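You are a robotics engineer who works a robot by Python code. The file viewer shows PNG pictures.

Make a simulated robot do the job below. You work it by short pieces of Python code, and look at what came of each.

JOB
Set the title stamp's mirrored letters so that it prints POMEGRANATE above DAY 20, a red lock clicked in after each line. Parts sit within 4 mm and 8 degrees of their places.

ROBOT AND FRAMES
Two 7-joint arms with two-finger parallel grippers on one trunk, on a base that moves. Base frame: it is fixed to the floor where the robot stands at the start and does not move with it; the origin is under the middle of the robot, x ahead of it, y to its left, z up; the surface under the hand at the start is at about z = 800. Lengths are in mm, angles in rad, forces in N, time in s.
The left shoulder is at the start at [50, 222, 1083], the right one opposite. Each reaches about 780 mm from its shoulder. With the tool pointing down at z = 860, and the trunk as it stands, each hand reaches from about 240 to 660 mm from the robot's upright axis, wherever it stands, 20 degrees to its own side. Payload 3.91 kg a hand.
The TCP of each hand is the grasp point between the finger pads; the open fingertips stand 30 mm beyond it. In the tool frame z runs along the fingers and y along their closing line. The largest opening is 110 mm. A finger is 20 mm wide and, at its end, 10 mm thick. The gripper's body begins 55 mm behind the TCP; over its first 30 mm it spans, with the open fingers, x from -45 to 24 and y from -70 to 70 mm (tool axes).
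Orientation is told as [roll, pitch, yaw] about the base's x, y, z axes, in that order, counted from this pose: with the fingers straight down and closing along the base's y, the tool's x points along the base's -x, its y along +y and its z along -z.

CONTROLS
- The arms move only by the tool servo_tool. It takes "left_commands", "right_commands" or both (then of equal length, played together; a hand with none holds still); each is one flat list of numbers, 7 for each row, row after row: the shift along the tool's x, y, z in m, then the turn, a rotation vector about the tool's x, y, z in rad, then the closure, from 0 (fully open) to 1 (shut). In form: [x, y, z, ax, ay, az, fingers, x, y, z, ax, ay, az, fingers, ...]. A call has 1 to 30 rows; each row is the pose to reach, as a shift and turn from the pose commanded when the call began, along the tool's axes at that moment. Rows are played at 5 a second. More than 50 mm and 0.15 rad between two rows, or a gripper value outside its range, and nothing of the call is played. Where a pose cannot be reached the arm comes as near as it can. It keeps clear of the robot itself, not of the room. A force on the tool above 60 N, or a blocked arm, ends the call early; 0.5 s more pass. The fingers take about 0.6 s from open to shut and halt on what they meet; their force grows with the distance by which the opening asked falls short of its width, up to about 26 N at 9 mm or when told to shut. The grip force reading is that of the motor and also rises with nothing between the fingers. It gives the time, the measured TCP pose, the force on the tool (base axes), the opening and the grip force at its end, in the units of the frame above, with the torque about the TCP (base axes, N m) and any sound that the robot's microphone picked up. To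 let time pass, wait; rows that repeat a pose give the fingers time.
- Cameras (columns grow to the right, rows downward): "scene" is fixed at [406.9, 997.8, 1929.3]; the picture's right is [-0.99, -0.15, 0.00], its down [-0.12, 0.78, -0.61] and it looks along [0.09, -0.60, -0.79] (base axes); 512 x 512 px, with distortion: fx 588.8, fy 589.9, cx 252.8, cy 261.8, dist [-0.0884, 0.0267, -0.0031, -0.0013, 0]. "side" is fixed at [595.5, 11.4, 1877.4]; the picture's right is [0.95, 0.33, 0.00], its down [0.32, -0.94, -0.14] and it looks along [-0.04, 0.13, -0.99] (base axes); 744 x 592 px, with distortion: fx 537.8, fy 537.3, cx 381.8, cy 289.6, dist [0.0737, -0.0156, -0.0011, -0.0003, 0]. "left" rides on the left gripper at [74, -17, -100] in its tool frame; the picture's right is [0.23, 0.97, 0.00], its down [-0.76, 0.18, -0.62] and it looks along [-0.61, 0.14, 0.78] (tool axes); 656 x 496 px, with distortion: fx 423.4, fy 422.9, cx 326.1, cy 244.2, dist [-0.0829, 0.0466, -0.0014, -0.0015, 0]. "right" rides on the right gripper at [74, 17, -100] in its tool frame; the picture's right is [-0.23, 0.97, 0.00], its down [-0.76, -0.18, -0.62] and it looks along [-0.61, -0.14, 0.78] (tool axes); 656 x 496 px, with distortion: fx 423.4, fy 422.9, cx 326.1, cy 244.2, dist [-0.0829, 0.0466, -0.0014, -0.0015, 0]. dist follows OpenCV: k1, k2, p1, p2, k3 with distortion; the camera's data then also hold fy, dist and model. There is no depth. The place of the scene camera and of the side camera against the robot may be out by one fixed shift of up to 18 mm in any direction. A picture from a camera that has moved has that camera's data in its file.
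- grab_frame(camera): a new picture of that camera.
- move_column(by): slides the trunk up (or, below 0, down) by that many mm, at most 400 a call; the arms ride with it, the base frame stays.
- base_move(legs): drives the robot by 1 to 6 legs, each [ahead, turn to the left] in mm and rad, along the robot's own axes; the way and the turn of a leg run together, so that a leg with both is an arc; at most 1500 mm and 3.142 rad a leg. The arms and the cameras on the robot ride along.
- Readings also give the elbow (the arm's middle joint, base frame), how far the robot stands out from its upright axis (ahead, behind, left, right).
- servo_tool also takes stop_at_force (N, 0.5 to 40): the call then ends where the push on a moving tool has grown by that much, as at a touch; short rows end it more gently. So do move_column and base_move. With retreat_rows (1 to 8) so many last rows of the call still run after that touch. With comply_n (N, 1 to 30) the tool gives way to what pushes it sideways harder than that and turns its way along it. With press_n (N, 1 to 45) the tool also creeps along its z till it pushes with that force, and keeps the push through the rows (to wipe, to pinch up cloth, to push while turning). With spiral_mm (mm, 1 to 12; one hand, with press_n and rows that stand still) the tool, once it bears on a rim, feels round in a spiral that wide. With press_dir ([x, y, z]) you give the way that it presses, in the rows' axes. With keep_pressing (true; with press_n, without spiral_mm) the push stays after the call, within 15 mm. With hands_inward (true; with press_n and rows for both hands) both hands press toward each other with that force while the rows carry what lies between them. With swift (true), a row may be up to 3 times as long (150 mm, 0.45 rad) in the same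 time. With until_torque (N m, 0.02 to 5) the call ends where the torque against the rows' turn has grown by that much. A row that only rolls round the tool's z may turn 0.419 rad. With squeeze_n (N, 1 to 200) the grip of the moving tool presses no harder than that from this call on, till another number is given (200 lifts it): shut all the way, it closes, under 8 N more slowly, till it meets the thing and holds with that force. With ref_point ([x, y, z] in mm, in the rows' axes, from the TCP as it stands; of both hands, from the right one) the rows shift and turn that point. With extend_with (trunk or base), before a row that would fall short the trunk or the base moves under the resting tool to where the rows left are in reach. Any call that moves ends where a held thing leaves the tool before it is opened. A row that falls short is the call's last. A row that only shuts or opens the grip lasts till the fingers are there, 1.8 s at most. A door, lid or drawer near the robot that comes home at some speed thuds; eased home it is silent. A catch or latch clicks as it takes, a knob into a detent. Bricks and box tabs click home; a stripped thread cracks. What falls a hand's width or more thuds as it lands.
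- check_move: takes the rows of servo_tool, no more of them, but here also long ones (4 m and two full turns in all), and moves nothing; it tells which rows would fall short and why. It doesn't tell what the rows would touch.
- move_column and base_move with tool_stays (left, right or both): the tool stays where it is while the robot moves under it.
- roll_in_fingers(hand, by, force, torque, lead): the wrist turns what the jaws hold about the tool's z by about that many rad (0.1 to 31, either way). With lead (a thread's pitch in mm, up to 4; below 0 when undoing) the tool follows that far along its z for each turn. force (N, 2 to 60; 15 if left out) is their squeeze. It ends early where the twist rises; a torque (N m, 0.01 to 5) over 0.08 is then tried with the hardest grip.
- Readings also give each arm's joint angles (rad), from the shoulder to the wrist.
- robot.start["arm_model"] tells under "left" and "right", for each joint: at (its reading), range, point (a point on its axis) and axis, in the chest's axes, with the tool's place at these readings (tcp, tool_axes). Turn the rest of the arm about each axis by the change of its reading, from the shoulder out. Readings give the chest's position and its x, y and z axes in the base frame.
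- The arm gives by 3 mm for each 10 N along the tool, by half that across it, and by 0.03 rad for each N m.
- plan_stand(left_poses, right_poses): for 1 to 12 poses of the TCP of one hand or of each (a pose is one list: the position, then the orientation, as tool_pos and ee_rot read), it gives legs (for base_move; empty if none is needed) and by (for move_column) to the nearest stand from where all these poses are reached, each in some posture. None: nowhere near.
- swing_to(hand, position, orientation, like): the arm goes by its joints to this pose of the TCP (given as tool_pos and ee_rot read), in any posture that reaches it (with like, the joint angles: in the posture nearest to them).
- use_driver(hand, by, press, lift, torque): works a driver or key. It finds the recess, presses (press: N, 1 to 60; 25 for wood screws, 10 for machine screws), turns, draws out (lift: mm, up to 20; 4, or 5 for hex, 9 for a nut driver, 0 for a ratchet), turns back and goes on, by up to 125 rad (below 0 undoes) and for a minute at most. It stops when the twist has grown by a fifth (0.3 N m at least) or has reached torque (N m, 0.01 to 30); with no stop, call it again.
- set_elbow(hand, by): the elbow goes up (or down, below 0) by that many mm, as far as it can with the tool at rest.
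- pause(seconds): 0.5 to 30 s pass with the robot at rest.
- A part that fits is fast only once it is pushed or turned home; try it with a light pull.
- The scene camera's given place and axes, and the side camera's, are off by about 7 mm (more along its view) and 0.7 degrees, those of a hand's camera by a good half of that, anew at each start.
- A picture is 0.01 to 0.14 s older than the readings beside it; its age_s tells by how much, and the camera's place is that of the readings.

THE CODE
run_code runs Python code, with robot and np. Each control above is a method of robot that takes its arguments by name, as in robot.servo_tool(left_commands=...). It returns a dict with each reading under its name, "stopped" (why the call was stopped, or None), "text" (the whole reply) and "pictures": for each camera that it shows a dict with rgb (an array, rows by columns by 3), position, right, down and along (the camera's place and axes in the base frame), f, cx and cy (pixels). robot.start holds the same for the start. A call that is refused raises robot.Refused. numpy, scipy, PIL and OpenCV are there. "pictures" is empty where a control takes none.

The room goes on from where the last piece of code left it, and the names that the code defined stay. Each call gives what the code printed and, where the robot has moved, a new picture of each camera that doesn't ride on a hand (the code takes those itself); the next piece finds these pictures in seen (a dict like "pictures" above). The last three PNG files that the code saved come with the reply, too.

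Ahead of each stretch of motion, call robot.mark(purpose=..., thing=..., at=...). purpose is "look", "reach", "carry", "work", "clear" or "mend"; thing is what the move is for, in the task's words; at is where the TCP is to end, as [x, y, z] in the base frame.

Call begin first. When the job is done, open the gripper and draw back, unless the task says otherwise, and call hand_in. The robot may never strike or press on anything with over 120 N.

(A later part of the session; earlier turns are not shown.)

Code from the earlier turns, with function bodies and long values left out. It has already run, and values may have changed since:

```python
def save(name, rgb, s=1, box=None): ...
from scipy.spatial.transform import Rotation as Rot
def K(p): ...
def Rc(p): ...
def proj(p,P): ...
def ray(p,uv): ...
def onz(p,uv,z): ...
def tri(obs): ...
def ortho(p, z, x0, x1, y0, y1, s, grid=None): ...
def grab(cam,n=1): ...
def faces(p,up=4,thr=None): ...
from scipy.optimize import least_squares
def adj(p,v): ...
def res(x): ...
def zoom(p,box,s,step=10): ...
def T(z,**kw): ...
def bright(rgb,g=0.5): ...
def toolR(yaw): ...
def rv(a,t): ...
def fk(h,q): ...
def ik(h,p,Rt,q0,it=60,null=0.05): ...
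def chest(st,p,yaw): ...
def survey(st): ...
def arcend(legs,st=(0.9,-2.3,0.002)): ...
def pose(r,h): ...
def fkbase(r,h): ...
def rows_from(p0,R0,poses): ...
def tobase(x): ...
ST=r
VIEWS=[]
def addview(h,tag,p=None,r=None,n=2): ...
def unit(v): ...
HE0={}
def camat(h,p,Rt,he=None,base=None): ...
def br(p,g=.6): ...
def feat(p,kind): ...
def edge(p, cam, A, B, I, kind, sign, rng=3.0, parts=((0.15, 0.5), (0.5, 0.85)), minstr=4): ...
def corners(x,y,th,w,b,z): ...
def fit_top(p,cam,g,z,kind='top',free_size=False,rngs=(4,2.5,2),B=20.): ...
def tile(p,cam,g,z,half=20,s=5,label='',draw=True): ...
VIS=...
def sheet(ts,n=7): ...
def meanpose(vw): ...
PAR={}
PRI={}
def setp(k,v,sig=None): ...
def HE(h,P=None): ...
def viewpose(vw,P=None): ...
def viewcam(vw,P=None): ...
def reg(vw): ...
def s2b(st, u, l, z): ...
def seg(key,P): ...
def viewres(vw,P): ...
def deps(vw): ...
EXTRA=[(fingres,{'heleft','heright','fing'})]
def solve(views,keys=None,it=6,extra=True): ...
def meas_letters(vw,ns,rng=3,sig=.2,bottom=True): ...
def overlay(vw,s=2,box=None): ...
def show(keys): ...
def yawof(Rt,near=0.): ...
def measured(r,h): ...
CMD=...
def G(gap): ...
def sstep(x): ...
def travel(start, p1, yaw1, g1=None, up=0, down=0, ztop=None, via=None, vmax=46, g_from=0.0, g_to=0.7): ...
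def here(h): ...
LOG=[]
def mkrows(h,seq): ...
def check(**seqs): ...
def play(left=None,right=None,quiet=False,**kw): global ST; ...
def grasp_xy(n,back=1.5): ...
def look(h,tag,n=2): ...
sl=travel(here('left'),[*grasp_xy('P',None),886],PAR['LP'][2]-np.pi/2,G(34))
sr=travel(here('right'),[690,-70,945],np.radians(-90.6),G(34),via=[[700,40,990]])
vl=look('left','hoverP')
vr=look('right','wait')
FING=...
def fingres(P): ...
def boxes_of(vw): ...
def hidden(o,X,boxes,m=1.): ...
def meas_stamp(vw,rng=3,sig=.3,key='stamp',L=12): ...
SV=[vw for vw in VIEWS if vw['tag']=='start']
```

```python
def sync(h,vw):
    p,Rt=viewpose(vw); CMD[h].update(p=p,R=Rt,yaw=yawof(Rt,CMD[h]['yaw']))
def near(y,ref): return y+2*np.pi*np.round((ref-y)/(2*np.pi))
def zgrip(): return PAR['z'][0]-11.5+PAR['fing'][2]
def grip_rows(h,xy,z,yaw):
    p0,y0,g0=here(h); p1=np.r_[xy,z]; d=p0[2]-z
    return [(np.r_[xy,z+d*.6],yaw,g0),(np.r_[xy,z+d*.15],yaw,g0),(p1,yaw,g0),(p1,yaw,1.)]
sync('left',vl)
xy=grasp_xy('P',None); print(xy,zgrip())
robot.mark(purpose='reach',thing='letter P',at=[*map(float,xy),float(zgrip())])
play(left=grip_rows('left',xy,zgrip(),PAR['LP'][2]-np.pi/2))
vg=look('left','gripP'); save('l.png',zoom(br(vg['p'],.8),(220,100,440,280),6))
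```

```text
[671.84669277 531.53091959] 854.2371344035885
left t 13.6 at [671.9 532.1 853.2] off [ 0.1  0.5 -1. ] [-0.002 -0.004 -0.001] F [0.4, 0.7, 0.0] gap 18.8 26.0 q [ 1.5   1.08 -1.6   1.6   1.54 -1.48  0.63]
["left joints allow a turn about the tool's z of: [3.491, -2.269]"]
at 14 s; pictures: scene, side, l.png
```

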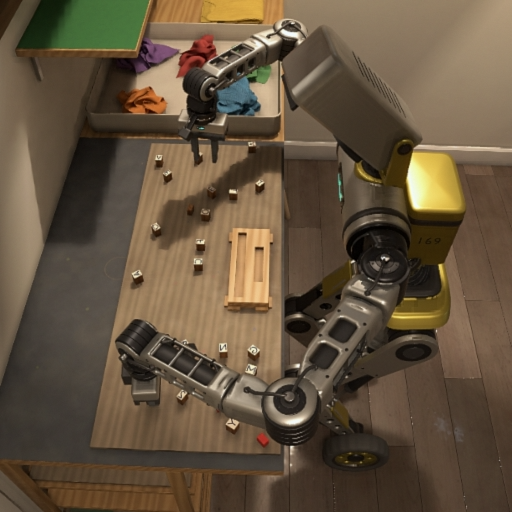

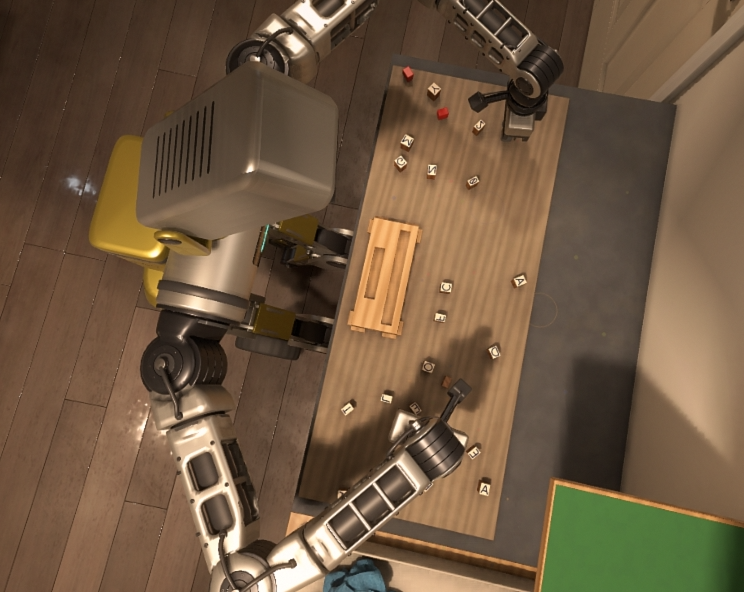

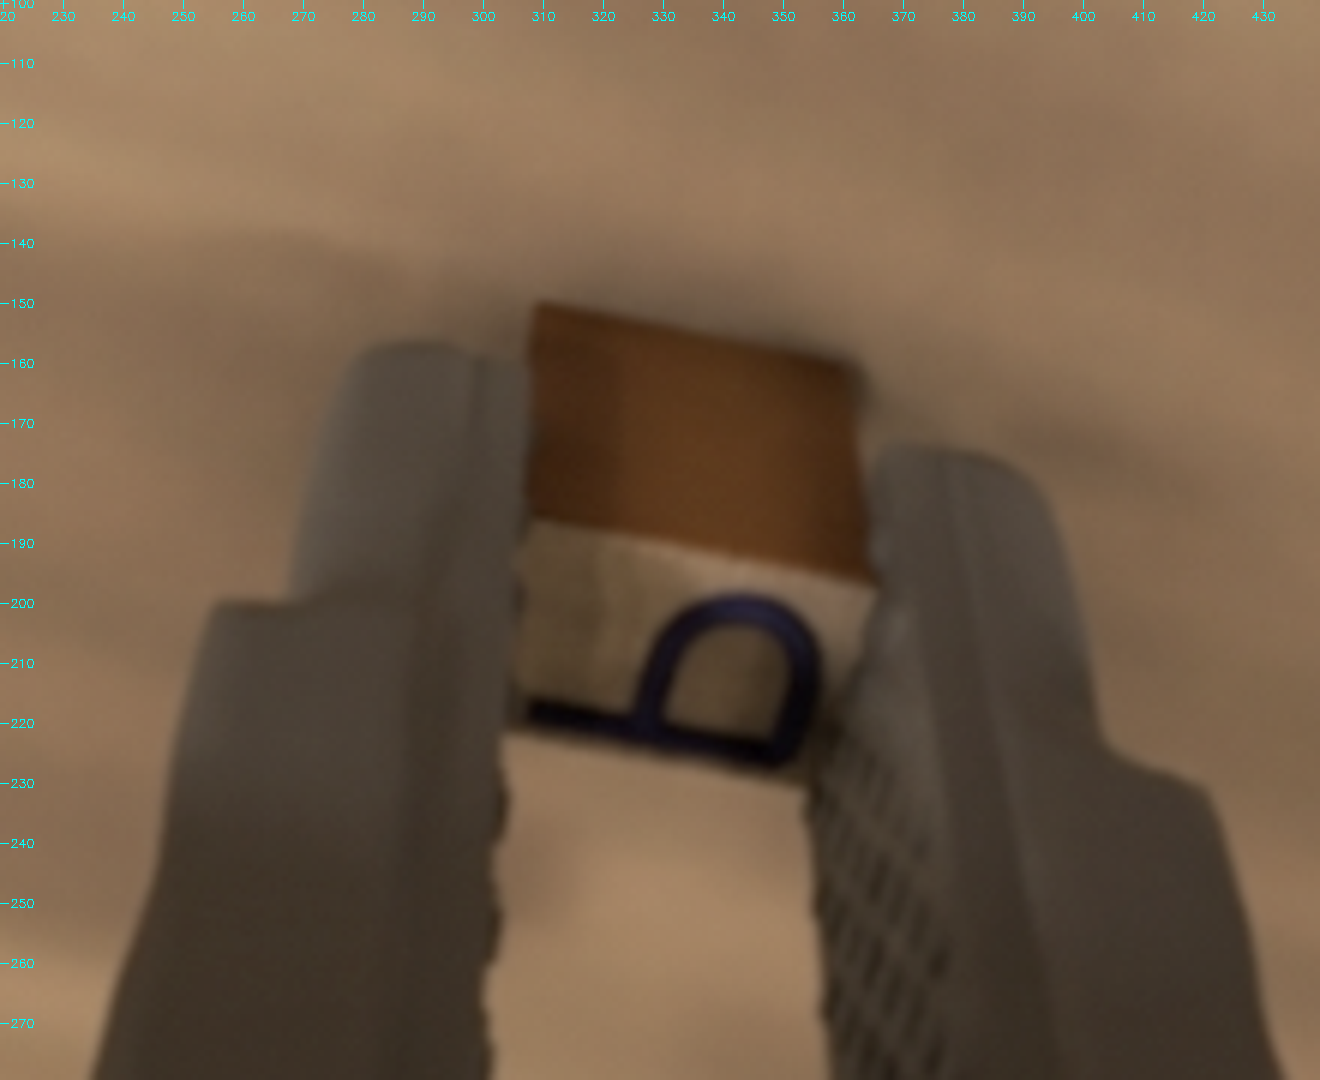

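```python
HELD={}
def heldseg(v,w,H,which):
    # v: x, y, z of the top face's centre in the tool frame, and tilt about the tool's y
    Ry=rv([0,1,0],v[3]); B=PAR['B'][0]; f=lambda x,y,z:np.array(v[:3])+Ry@np.array([x,y,z])
    return {'nt':(f(w/2,-B/2,0),f(w/2,B/2,0),f(0,0,0)),'ft':(f(-w/2,-B/2,0),f(-w/2,B/2,0),f(0,0,0)),'nb':(f(w/2,-B/2,H),f(w/2,B/2,H),f(w/2,0,0)),
            's-':(f(w/2,-B/2,H),f(w/2,-B/2,0),f(w/2,0,H/2)),'s+':(f(w/2,B/2,H),f(w/2,B/2,0),f(w/2,0,H/2))}[which]
def inhand(h,vw,n,v0,sig=(2,.5,.7,.02),H=None,which=('nt','nb','ft','s-','s+'),kinds=None,draw=True):
    cam=camat(h,np.zeros(3),np.eye(3),he=HE(h),base=vw['c0']); w=PAR['w'+n[0]][0]; H=H or PAR['z'][0]-PAR['z'][1]; v=np.array(v0,float)
    kinds=kinds or {'nt':('top',-1),'ft':('lum',0),'nb':('blue',1),'s-':('blue',1),'s+':('blue',1)}
    for rng in (6,3):
        E=[]
        for k in which:
            for t,uv,nn,st in edge(vw['p'],cam,*heldseg(v,w,H,k),*kinds[k],rng,parts=((.03,.25),) if k[0]=='s' else ((.2,.5),(.5,.8)),minstr=2): E.append((k,t,uv,nn))
        def rs(v):
            r=[]
            for k,t,uv,nn in E:
                A,B,_=heldseg(v,w,H,k); r.append(((proj(cam,A+t*(B-A))-uv)@nn+(.2 if k=='nt' else 0))/{'nt':.3,'nb':.4,'ft':1.5}.get(k,.6))
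            return np.r_[r,(v-v0)/np.array(sig)]
        so=least_squares(rs,v,loss='soft_l1'); v=so.x
    print('in hand',n,v.round(3),'prior',np.round(v0,2),[(e[0],round(float(a),1)) for e,a in zip(E,so.fun)])
    vw['held']=[(e[2]) for e in E]; return v
def held_prior(vw,n,ztop=None):
    p,Rt=viewpose(vw); c=Rt.T@(np.r_[PAR['L'+n][:2],ztop or PAR['z'][0]]-p); return np.array([c[0],0,c[2],0])
v0=held_prior(vg,'P'); vP=inhand('left',vg,'P',v0); HELD['left']=dict(n='P',v=vP,H=PAR['z'][0]-PAR['z'][1],w=PAR['wP'][0])
def slot_tcp(h,line,lead,zbot,du=0.):
    # TCP that puts the held piece's leading face at `lead` and its foot at height zbot
    hd=HELD[h]; v=hd['v']; u=PAR['sd'][4]*(1 if line==1 else -1)+du
    return s2b(PAR['stamp'],u-v[1],lead+hd['w']/2-v[0]-hd['H']*np.sin(v[3]),zbot+v[2]+hd['H'])
def slot_yaw(h): return PAR['stamp'][2]-np.pi/2
tgt=slot_tcp('left',1,-PAR['sd'][6]/2+2.5,PAR['sd'][0]+7); print(tgt)
sl=travel(here('left'),tgt,slot_yaw('left'),up=32,down=10,ztop=918); check(left=sl); print(len(sl))
robot.mark(purpose='carry',thing='letter P',at=[float(a) for a in slot_tcp('left',1,-PAR['sd'][6]/2,PAR['sd'][1])])
play(left=sl)
vh=look('left','slotP'); save('l.png',vh['p']['rgb'],2)
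```

```text
in hand P [ 6.1600e-01  2.0000e-03  1.2701e+01 -1.1000e-02] prior [ 0.13  0.   12.85  0.  ] [('nt', -0.4), ('nt', 0.3), ('nb', 0.3), ('nb', 0.0), ('ft', 0.2), ('ft', 0.2), ('s-', -1.9), ('s+', -4.0)]
[569.22178436  92.40937743 884.07944918]
left every row is in reach
16
left t 17.2 at [570.7  91.3 882.7] off [ 1.5 -1.1 -1.3] [ 0.004 -0.001 -0.003] F [0.5, 0.2, 0.2] gap 18.8 25.9 q [ 1.57  0.02 -1.6   1.78  1.56 -1.54  0.19]
["left joints allow a turn about the tool's z of: [3.142, -2.793]"]
at 17 s; pictures: scene, side, l.png
```

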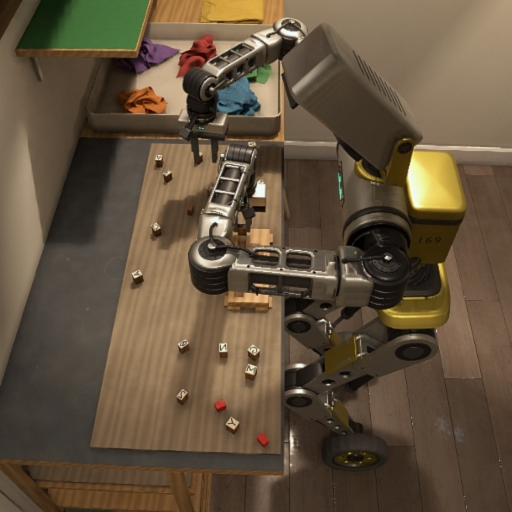

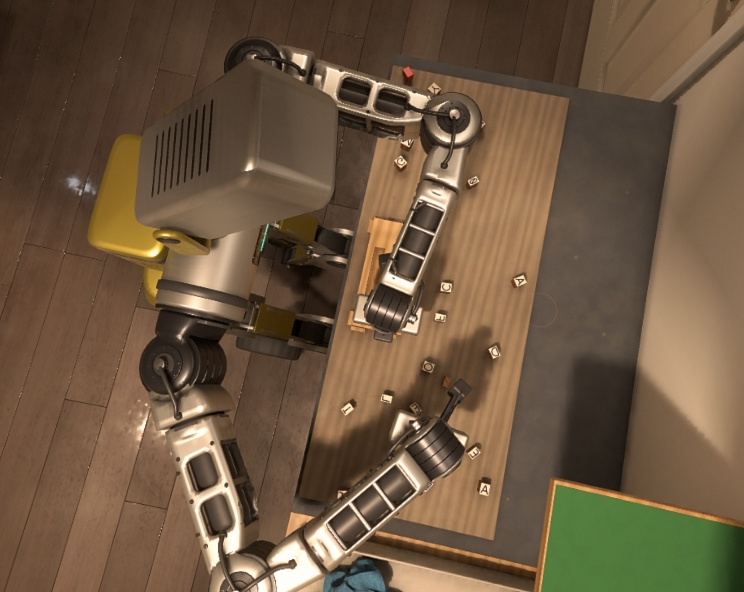

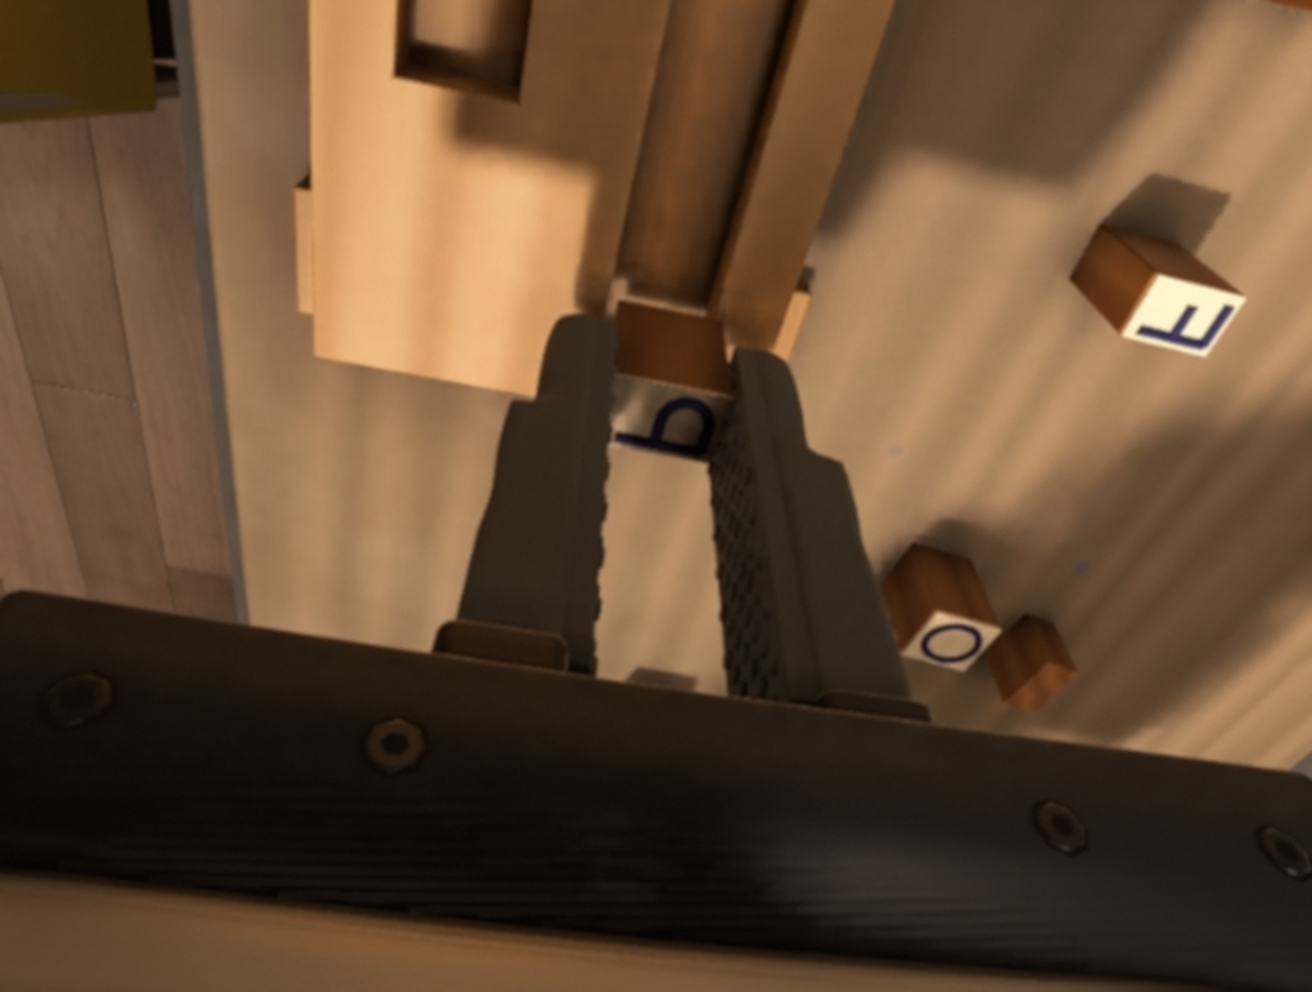

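```python
def heldbox(vw,h):
    hd=HELD[h]; p,Rt=viewpose(vw); v=hd['v']
    return (p+Rt@(v[:3]+[0,0,hd['H']/2]),Rt,np.array([hd['w']/2,10,hd['H']/2]))
vP2=inhand('left',vh,'P',vP)
vh['boxes']=[heldbox(vh,'left')]
VIS[('left','slotP')]=['F','O']
for rng in (7,4,2.5):
    meas_letters(vh,['F','O'],rng); meas_stamp(vh,rng,sig=.4)
    sd=solve(VIEWS,it=3)
show([k for k in PAR if k[0] not in 'Lwvc']+['v%d'%vh['id']]); print(np.degrees(PAR['stamp'][2]))
def b2s(st,X):
    c,s_=np.cos(st[2]),np.sin(st[2]); d=np.array(X[:2])-st[:2]; return np.array([c*d[0]+s_*d[1],-s_*d[0]+c*d[1],X[2]])
def where(vw,h):
    hd=HELD[h]; p,Rt=viewpose(vw); v=hd['v']; foot=p+Rt@(v[:3]+rv([0,1,0],v[3])@[-hd['w']/2,0,hd['H']])
    print('leading foot edge in stamp coords',b2s(PAR['stamp'],foot).round(2),'tool turn error',Rot.from_matrix(Rt@toolR(slot_yaw(h)).T).as_rotvec().round(4))
where(vh,'left')
save('a.png',overlay(vh,4,(130,0,460,250)))
```

```text
in hand P [ 0.65  -0.189 12.696 -0.018] prior [ 6.20e-01  0.00e+00  1.27e+01 -1.00e-02] [('nt', 0.0), ('nt', -0.0), ('nb', 0.1), ('nb', 0.1), ('ft', 0.8), ('ft', 0.2), ('s-', -0.9), ('s+', -0.7)]
heleft [-1.2177e+00  2.1350e-01 -3.2136e+00 -1.6000e-03  4.3000e-03 -3.2000e-03] [2.730e-01 1.018e+00 1.270e+00 2.000e-03 2.000e-03 1.000e-03]
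biasleft [0.45] [0.085]
heright [-9.6870e-01 -2.0490e-01  1.9528e+00 -6.0000e-04 -3.8000e-03 -5.9000e-03] [2.210e-01 1.019e+00 1.269e+00 2.000e-03 1.000e-03 1.000e-03]
biasright [0.28] [0.08]
biasside [0.28] [0.07]
biasscene [0.22] [0.068]
z [840.5  813.87] [1.625 1.64 ]
B [19.43] [0.097]
fing [ 9.69  0.98 25.12] [0.073 0.118 1.604]
stamp [5.3755e+02 1.7441e+02 1.3000e-01] [0.285 0.284 0.001]
sd [837.31 827.82 107.83  44.86  21.    20.94 189.26 102.39] [1.621 1.67  0.188 0.082 0.063 0.11  1.191 0.475]
v10 [-1.822e-01  1.221e-01  9.490e-02 -0.000e+00  1.500e-03  1.000e-04] [0.281 0.335 0.344 0.001 0.001 0.001]
7.447672980280726
leading foot edge in stamp coords [ 22.1  -92.99 843.81] tool turn error [ 0.0042  0.0004 -0.0033]
at 17 s; pictures: a.png
```

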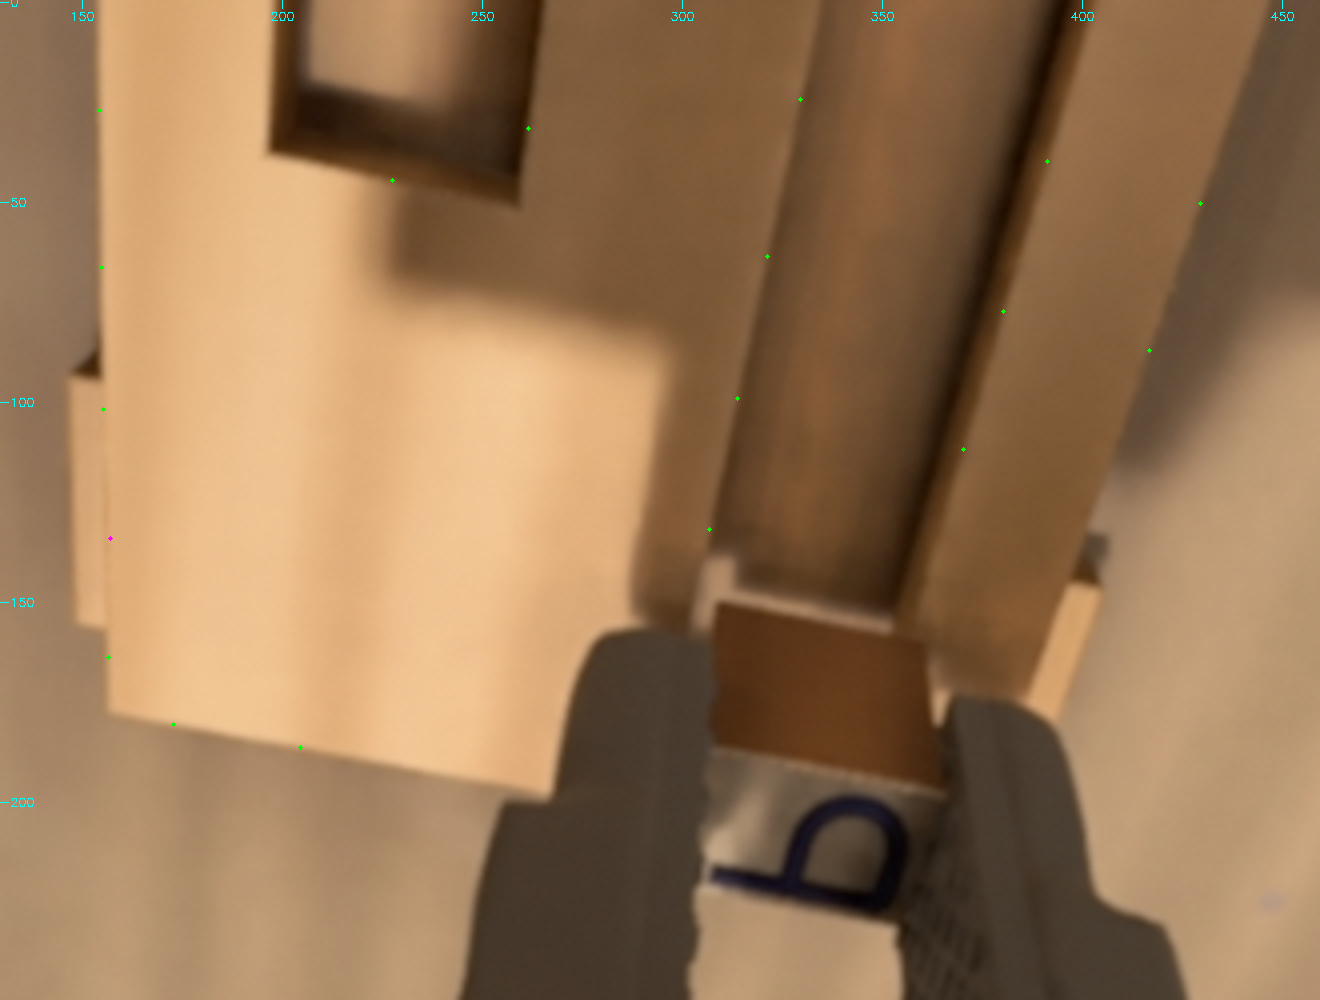

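```python
HELD['left']['v']=(vP+vP2)/2; HELD['left']['v'][1]=-.15
sync('left',vh)
l0=-PAR['sd'][6]/2; zt,zf=PAR['sd'][:2]; yw=slot_yaw('left')
seq=[(slot_tcp('left',1,l0+2.5,z),yw,1.) for z in (zt+4,zt+1.5,zt-1,zt-4,zf+2.5,zf+.7)]
play(left=seq,stop_at_force=4)
vi=look('left','inP'); vi['boxes']=[heldbox(vi,'left')]
for rng in (5,2.5):
    meas_letters(vi,['F'],rng); meas_stamp(vi,rng,sig=.4); solve([vi],keys={'v%d'%vi['id']},extra=False)
print(PAR['v%d'%vi['id']]); where(vi,'left')
save('a.png',overlay(vi,4,(130,0,460,250)))
```

```text
left t 18.7 at [569.3  95.1 867.1] off [-0.3  2.8 -0.7] [-0.002 -0.002  0.003] F [-0.5, 0.2, 0.0] gap 18.8 26.3 q [ 1.54  0.03 -1.63  1.79  1.52 -1.52  0.2 ]
["left joints allow a turn about the tool's z of: [3.142, -2.793]"]
[-2.65190486e-01 -1.14148605e+00 -7.98397750e-02 -8.47946931e-04
  1.09910385e-03 -5.37078132e-04]
leading foot edge in stamp coords [ 20.53 -90.7  827.95] tool turn error [-0.0023 -0.0008  0.003 ]
at 19 s; pictures: scene, side, a.png
```

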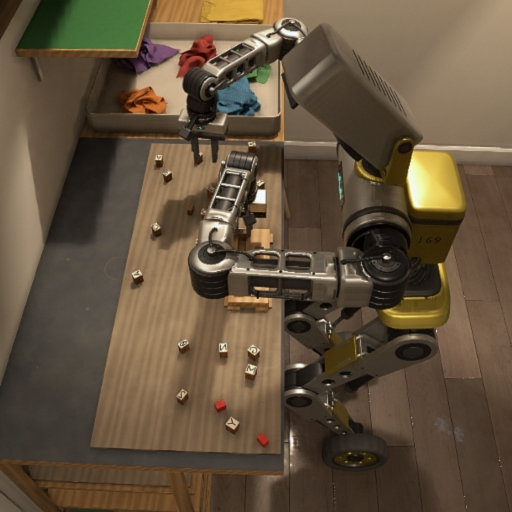

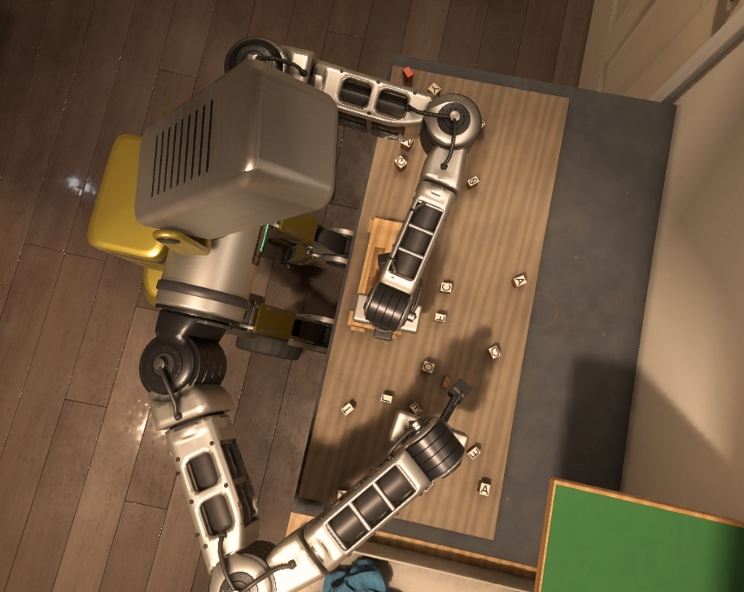

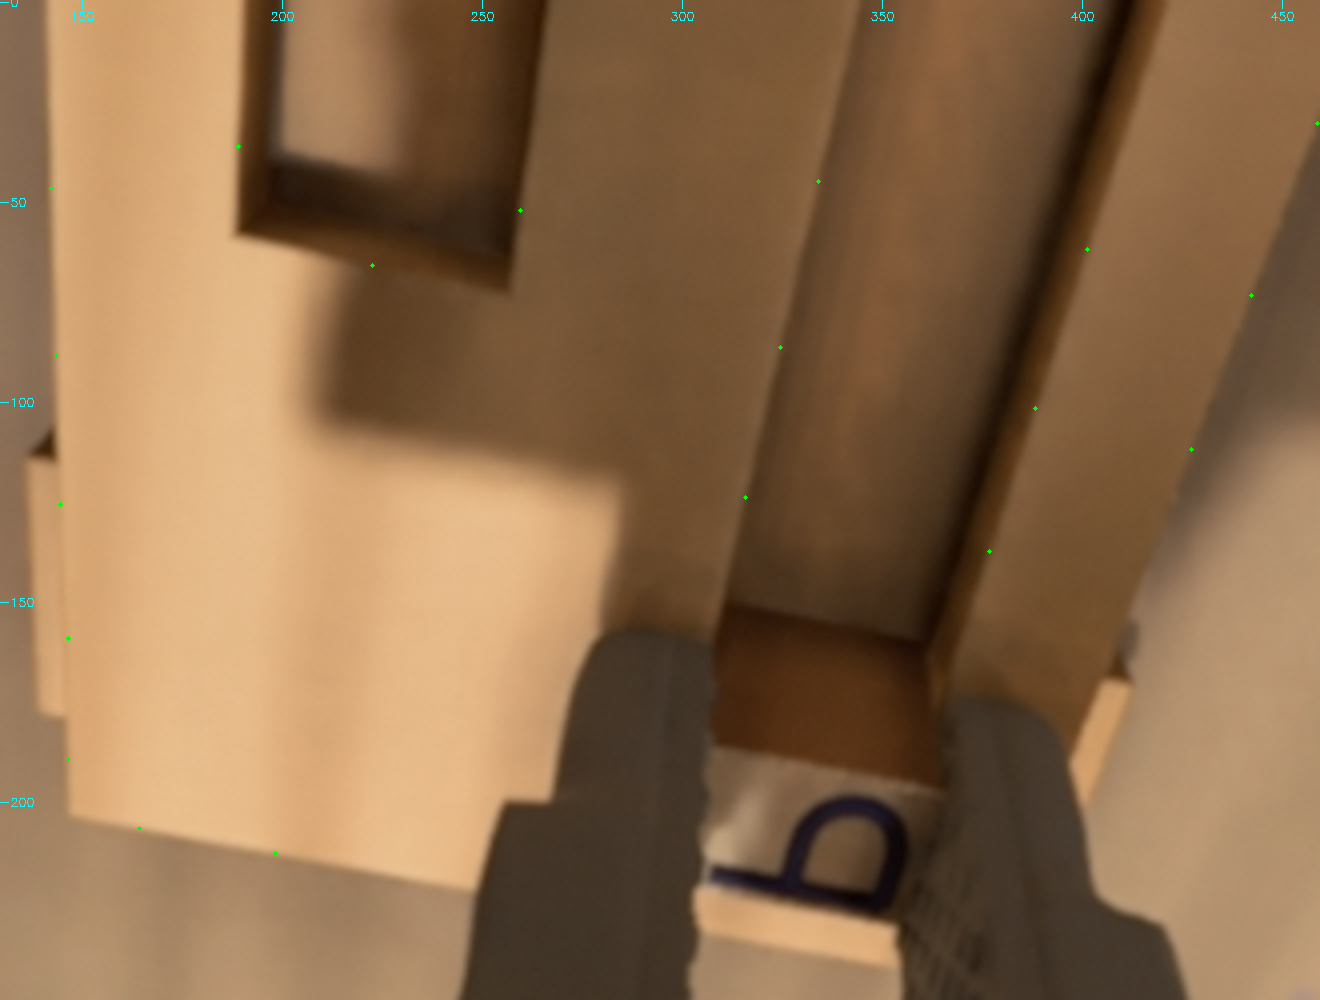

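```python
def slide(h,ds,dz=0.,du=0.,**kw):
    p0,y0,g0=here(h); th=PAR['stamp'][2]; l=np.array([-np.sin(th),np.cos(th),0]); u=np.array([np.cos(th),np.sin(th),0])
    return play(**{h:[(p0-l*d+u*du+[0,0,dz],y0,g0) for d in ds]},**kw)
robot.mark(purpose='work',thing='letter P',at=[float(a) for a in slot_tcp('left',1,l0,zf)])
slide('left',[1.2,2.4,3.2,3.9,4.5,5.1,5.7,6.2],du=.3,stop_at_force=3)
def relook(h,tag,letters=(),draw=True,key='stamp'):
    vw=look(h,tag)
    if HELD.get(h): vw['boxes']=[heldbox(vw,h)]
    vw['boxes']=vw.get('boxes',[])+placed_boxes()
    for rng in (6,4,2.5):
        if letters: meas_letters(vw,letters,rng)
        meas_stamp(vw,rng,sig=.4,L=8); solve([vw],keys={'v%d'%vw['id']},extra=False,it=4)
    rr=viewres(vw,PAR); print('view corr',PAR['v%d'%vw['id']].round(4),'n',len(rr),'med',np.median(np.abs(rr)).round(2))
    if draw: save('a.png',overlay(vw,3,(110,0,560,300)))
    return vw
PLACED=[]
def placed_boxes():
    out=[]
    for n,line,lead,w,H in PLACED:
        c=s2b(PAR['stamp'],PAR['sd'][4]*(1 if line==1 else -1),lead+w/2,PAR['sd'][1]+H/2)
        out.append((c,rv([0,0,1],PAR['stamp'][2]),np.array([10,w/2,H/2+1])))
    return out
vj=relook('left','homeP'); v=inhand('left',vj,'P',HELD['left']['v']); where(vj,'left')
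```

```text
left t 20.9 at [569.8  90.1 867.6] off [-0.9  3.9 -0.2] [-0.001 -0.002  0.002] F [-0.4, 0.3, 0.1] gap 18.8 26.5 q [ 1.54  0.02 -1.63  1.77  1.52 -1.52  0.2 ]
["left joints allow a turn about the tool's z of: [3.142, -2.793]", "stopped in row 8 (left hand): the force on the tool changed by as much as was asked; the commanded pose now lies on the row's line, as far along as the tool got"]
STOPPED stopped in row 8 (left hand): the force on the tool changed by as much as was asked; the commanded pose now lies on the row's line, as far along as the tool got
view corr [-1.200e-01  4.620e-02 -5.331e-01  0.000e+00 -2.000e-04 -3.000e-04] n 28 med 0.16
in hand P [ 6.4400e-01 -1.8300e-01  1.2623e+01 -1.2000e-02] prior [ 6.30e-01 -1.50e-01  1.27e+01 -1.00e-02] [('nt', 0.1), ('nt', -0.0), ('nb', 0.3), ('nb', -0.2), ('ft', 0.4), ('ft', -0.0), ('s-', -0.4), ('s+', -0.4)]
leading foot edge in stamp coords [ 21.2  -94.46 827.86] tool turn error [-0.001  -0.0023  0.0024]
at 21 s; pictures: scene, side, a.png
```

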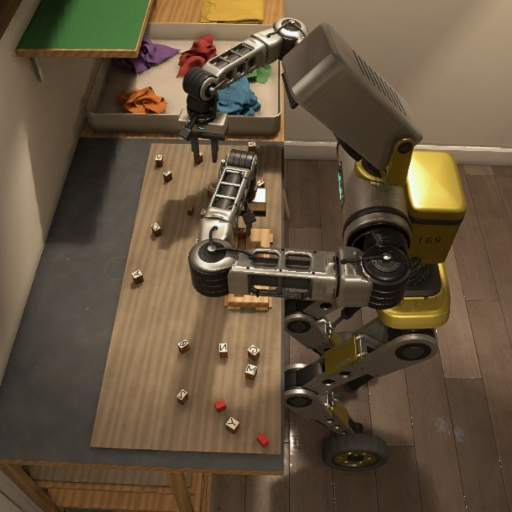

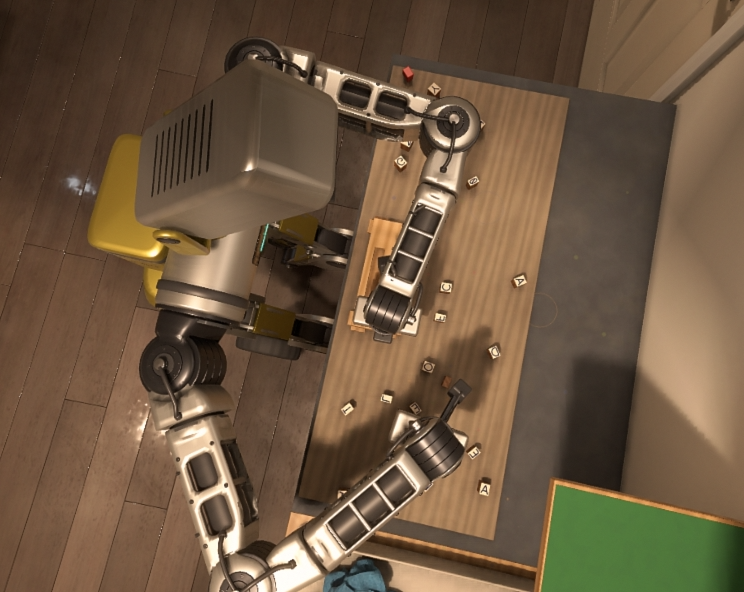

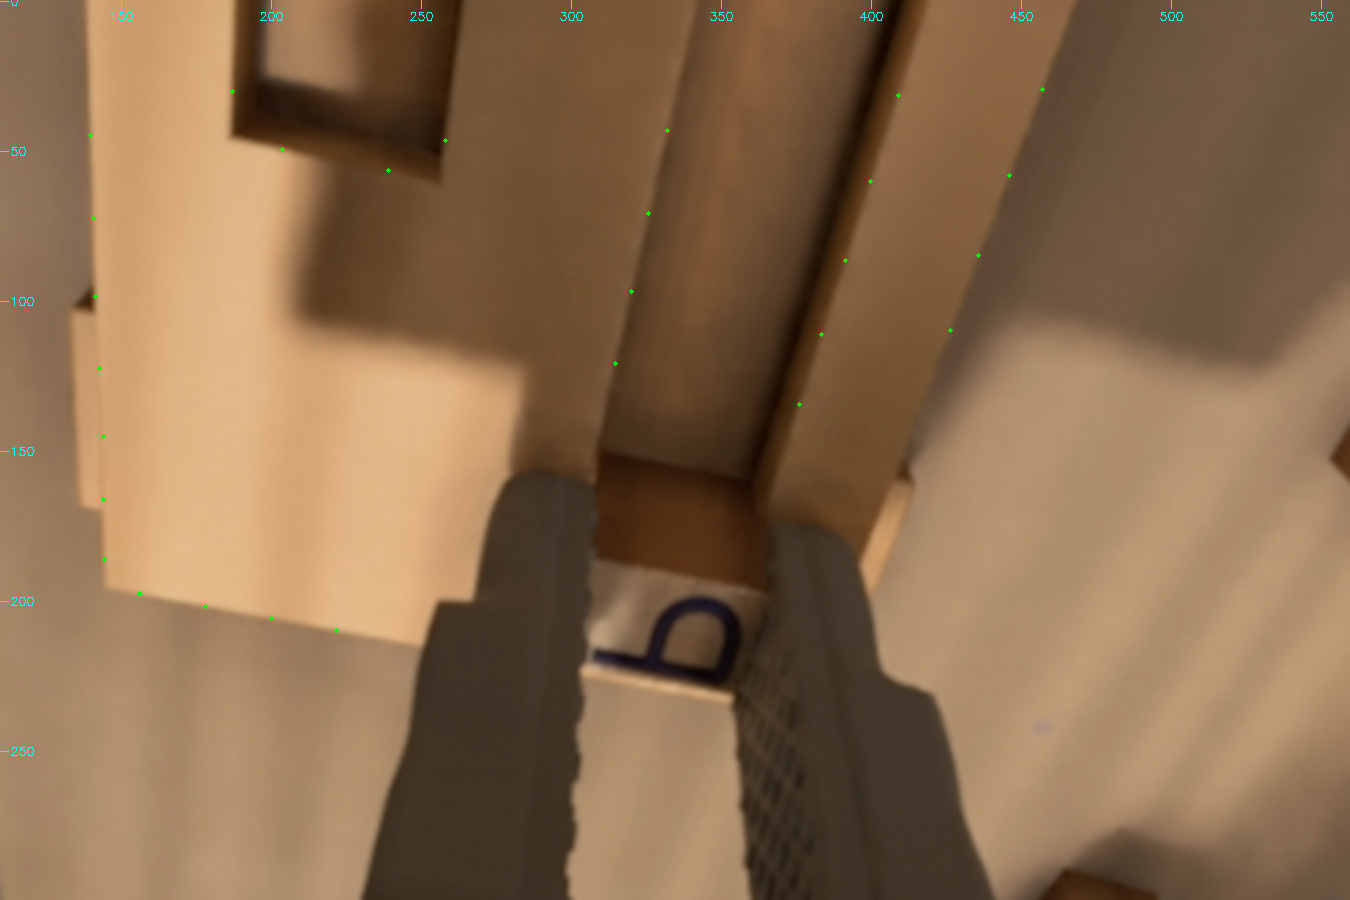

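```python
PLACED.append(('P',1,-94.6,PAR['wP'][0],26.6)); HELD['left']=None; sync('left',vj)
YAW={'P':13,'O':-90,'M':-190,'E1':56,'G':-122,'R':-25,'A2':5,'N':-167,'A3':-76,'T':-213,'E2':-33,'D':43,'A1':-49,'Y':-114,'S':-2,'2':-205,'0':-43}
def gyaw(n):
    y=PAR['L'+n][2]-np.pi/2; ref=np.radians(YAW[n]); return y+np.pi*np.round((ref-y)/np.pi)
def grasp_xy(n,back=1.5):
    x,y,_=PAR['L'+n]; o=9.7+back-PAR['w'+n[0]][0]/2 if back is not None else 0
    return np.array([x,y])+toolR(gyaw(n))[:2,0]*o
def leave(h,n,gap=32,ztop=905,hover=886,via=None,to=None):
    p0,y0,_=here(h)
    return [(p0,y0,G(27))]+travel((p0,y0,G(27)),to if to is not None else [*grasp_xy(n),hover],gyaw(n),G(gap),up=20,down=6,ztop=ztop,via=via,g_from=.15)
sl=leave('left','M',gap=30)
sr=[here('right')]*5+travel(here('right'),[*grasp_xy('O'),886],gyaw('O'),G(32),down=8)
check(left=sl,right=sr); print(len(sl),len(sr))
robot.mark(purpose='clear',thing='letter P',at=[*map(float,grasp_xy('M')),886])
play(left=sl,right=sr)
def hoverlook(h,n,others=(),name='h.png'):
    vw=look(h,'hover'+n); ns=[n]+list(others); old=PAR['L'+n].copy()
    for rng in (7,4,2.5):
        meas_letters(vw,ns,rng); solve([a for a in VIEWS if a is vw or any(e[0][0]=='top' and e[0][1]==n for e in a['E'])],keys={'v%d'%vw['id'],'L'+n,'w'+n[0]},extra=False,it=3)
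    print(n,'moved',(PAR['L'+n]-old).round(3),'w',PAR['w'+n[0]].round(2),'view',PAR['v%d'%vw['id']].round(3),'res',viewres(vw,PAR).round(1),'cmd err',(viewpose(vw)[0]-CMD[h]['p']).round(1))
    save(name,overlay(vw,4,(180,40,480,260))); return vw
vM=hoverlook('left','M',name='l.png'); vO=hoverlook('right','O',name='r.png')
```

```text
left every row is in reach
right every row is in reach
17 10
left t 24.7 at [489.8 443.9 885.4] off [-1.5 -0.5 -0.6] [-0.005 -0.002  0.003] F [0.6, -0.2, 0.2] gap 30.1 0.0 q [ 1.47  1.45 -1.52  2.46  1.53 -1.54 -2.43]
right t 24.7 at [671.5  37.2 886. ] off [-0.9  0.1  0. ] [0.006 0.006 0.004] F [0.8, -0.1, -0.3] gap 31.9 0.1 q [ 1.66  0.72 -1.71  1.92 -1.53  1.47 -0.25]
["left joints allow a turn about the tool's z of: [0.524, -5.411]", "right joints allow a turn about the tool's z of: [3.142, -2.618]"]
M moved [-0.24   0.079  0.004] w [19.16] view [ 0.089 -0.323  0.452 -0.    -0.    -0.   ] res [ 1.7 -0.2  0.3  1.6 -0.1  0.2 -0.2  0.2  0.5] cmd err [-1.8 -0.7 -0.1]
O moved [0.005 0.002 0.005] w [17.33] view [-0.143 -0.096 -0.11   0.     0.    -0.   ] res [ 0.2 -0.8 -0.3  0.3 -0.3 -0.2 -0.1 -0.3  0.4  0.5] cmd err [-1.   0.4  0.3]
at 25 s; pictures: scene, side, l.png, r.png
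```

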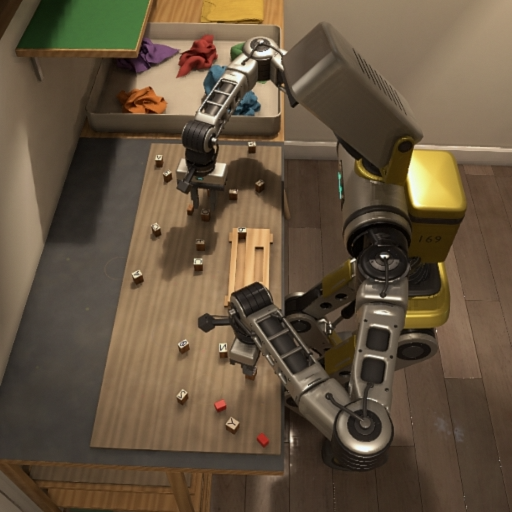

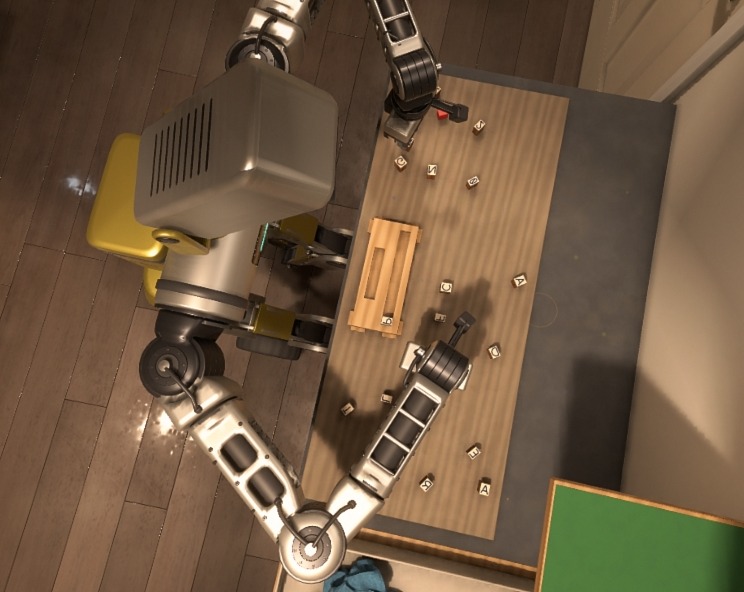

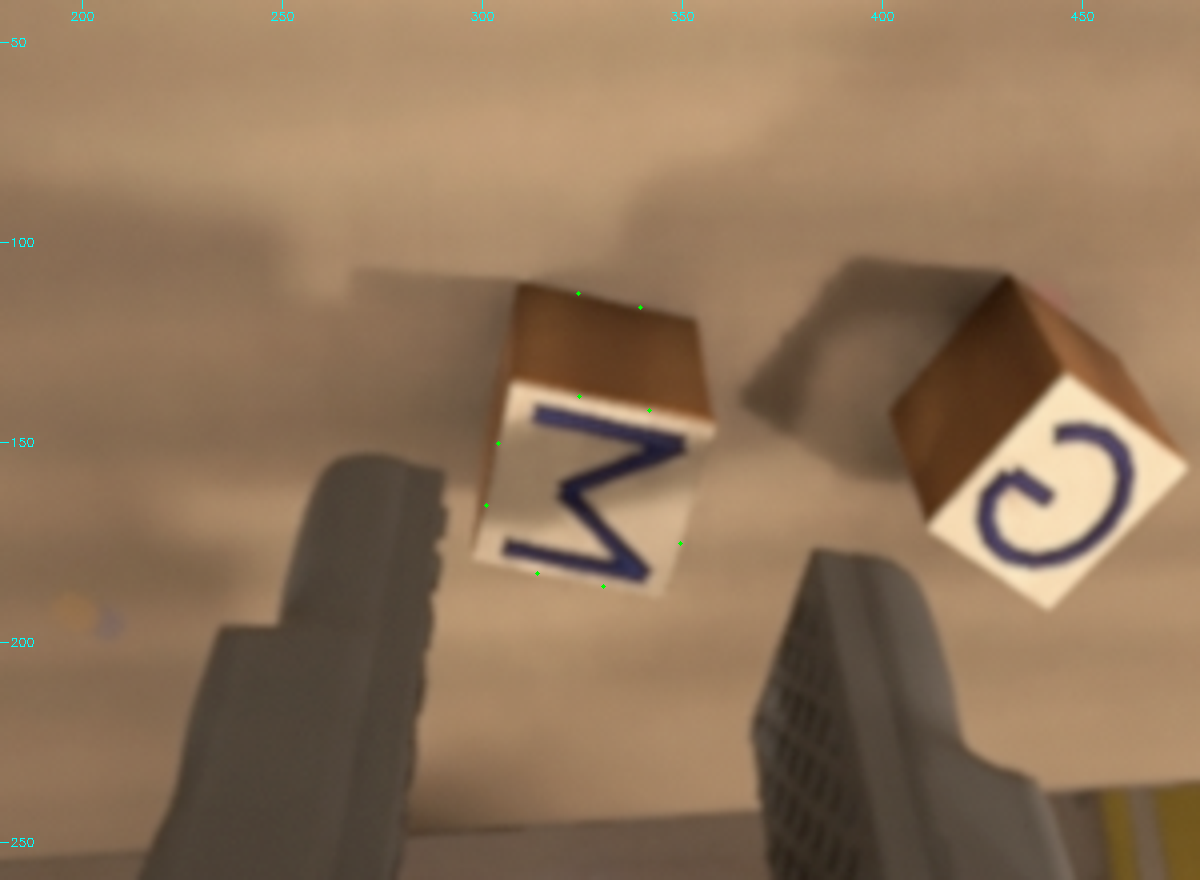

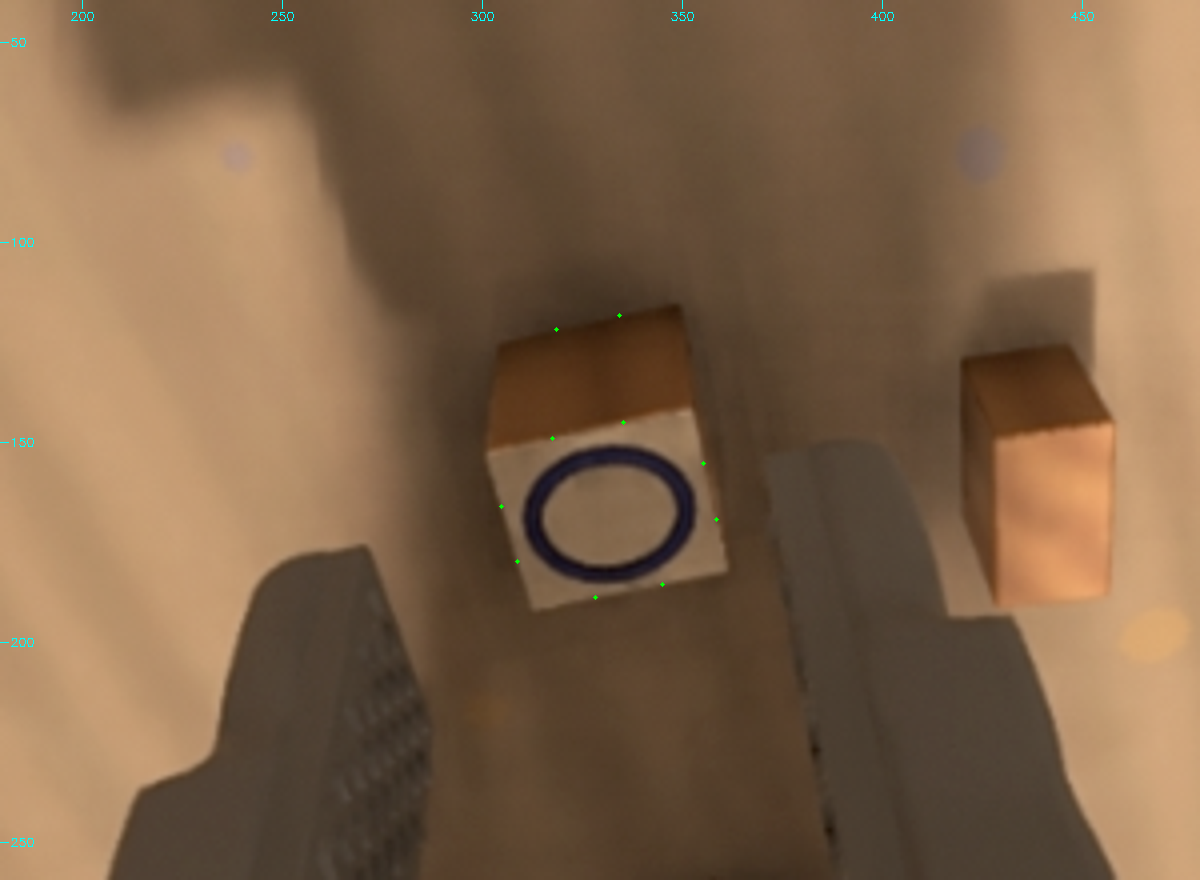

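```python
def sync(h,vw,gain=.6):
    p,Rt=viewpose(vw); R0=CMD[h]['R']; Rn=Rot.from_rotvec(gain*Rot.from_matrix(Rt@R0.T).as_rotvec()).as_matrix()@R0
    CMD[h].update(p=p,R=Rn,yaw=yawof(Rn,CMD[h]['yaw']))
def line_end(line):
    q=[a for a in PLACED if a[1]==line]
    return q[-1][2]+q[-1][3] if q else -PAR['sd'][5+line]/2
NAME=lambda n:{'K':'red lock','S':'space'}.get(n[0],'letter '+n[0])
def fetch(h,n,vw,line,via=None,ztop=915,gap=3.5,back=1.5,other=None):
    sync(h,vw); xy=grasp_xy(n,back); z=zgrip(); yw=gyaw(n)
    robot.mark(purpose='reach',thing=NAME(n),at=[*map(float,xy),float(z)])
    r=play(**{h:grip_rows(h,xy,z,yw)})
    if not 17.5<r[h+'_finger_gap']<20.5: print('GRIP WRONG'); return None
    vg=look(h,'grip'+n,1); w=PAR['w'+n[0]][0]
    v=inhand(h,vg,n,held_prior(vg,n)); HELD[h]=dict(n=n,v=v,w=w,H=PAR['z'][0]-PAR['z'][1])
    print('finger set back by',round(-(v[0]-w/2)-9.7,2))
    lead=line_end(line)
    sq=travel(here(h),slot_tcp(h,line,lead+gap,PAR['sd'][0]+6),slot_yaw(h),up=32,down=16,ztop=ztop,via=via)
    c=robot.check_move(**{h+'_commands':mkrows(h,sq[:30])})['text']
    if 'every row' not in c: print(c); return None
    robot.mark(purpose='carry',thing=NAME(n),at=[float(a) for a in slot_tcp(h,line,lead,PAR['sd'][1])])
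    play(**{h:sq},**(other or {}))
    return slotlook(h,'slot'+n)
def slotlook(h,tag):
    hd=HELD[h]; vw=relook(h,tag); hd['v']=inhand(h,vw,hd['n'],hd['v'],sig=(.5,.3,.3,.015),H=hd['H'],**hd.get('kw',{})); where(vw,h); return vw
def foot(vw,h):
    hd=HELD[h]; p,Rt=viewpose(vw); v=hd['v']
    return b2s(PAR['stamp'],p+Rt@(v[:3]+rv([0,1,0],v[3])@[-hd['w']/2,0,hd['H']]))
vs=fetch('right','O',vO,1); print(line_end(1))
```

```text
right t 26.1 at [672.7  36.8 854.1] off [ 0.3 -0.2 -0.1] [-0.005  0.005 -0.002] F [0.2, 0.4, -0.3] gap 19.2 26.2 q [ 1.6   0.7  -1.74  1.9  -1.6   1.42 -0.24]
["right joints allow a turn about the tool's z of: [3.142, -2.618]"]
in hand O [-3.4920e+00  2.0800e-01  1.4392e+01  3.0000e-03] prior [-2.35  0.   14.21  0.  ] [('nt', -0.4), ('nt', 0.7), ('nb', -0.3), ('nb', 0.4), ('ft', 1.2), ('ft', 1.2), ('s+', -0.2)]
finger set back by 2.46
right t 28.0 at [566.7 113.9 884.2] off [ 0.1  1.6 -0.1] [ 0.002 -0.003  0.001] F [0.0, 0.2, -0.1] gap 19.2 26.1 q [ 1.68  0.48 -1.7   2.16 -1.54  1.45  0.09]
["right joints allow a turn about the tool's z of: [2.967, -2.967]"]
view corr [-7.673e-01  8.470e-02 -2.180e-01  2.000e-04 -2.000e-04  1.000e-04] n 48 med 0.42
in hand O [-3.15   0.259 14.392  0.057] prior [-3.49  0.21 14.39  0.  ] [('nt', -0.2), ('nt', 0.4), ('nb', -0.2), ('ft', 0.0), ('ft', 0.5), ('s-', -1.7), ('s+', -2.3)]
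leading foot edge in stamp coords [ 20.16 -73.73 842.5 ] tool turn error [ 0.0018 -0.0023  0.001 ]
-80.97202837891155
at 28 s; pictures: scene, side, a.png
```

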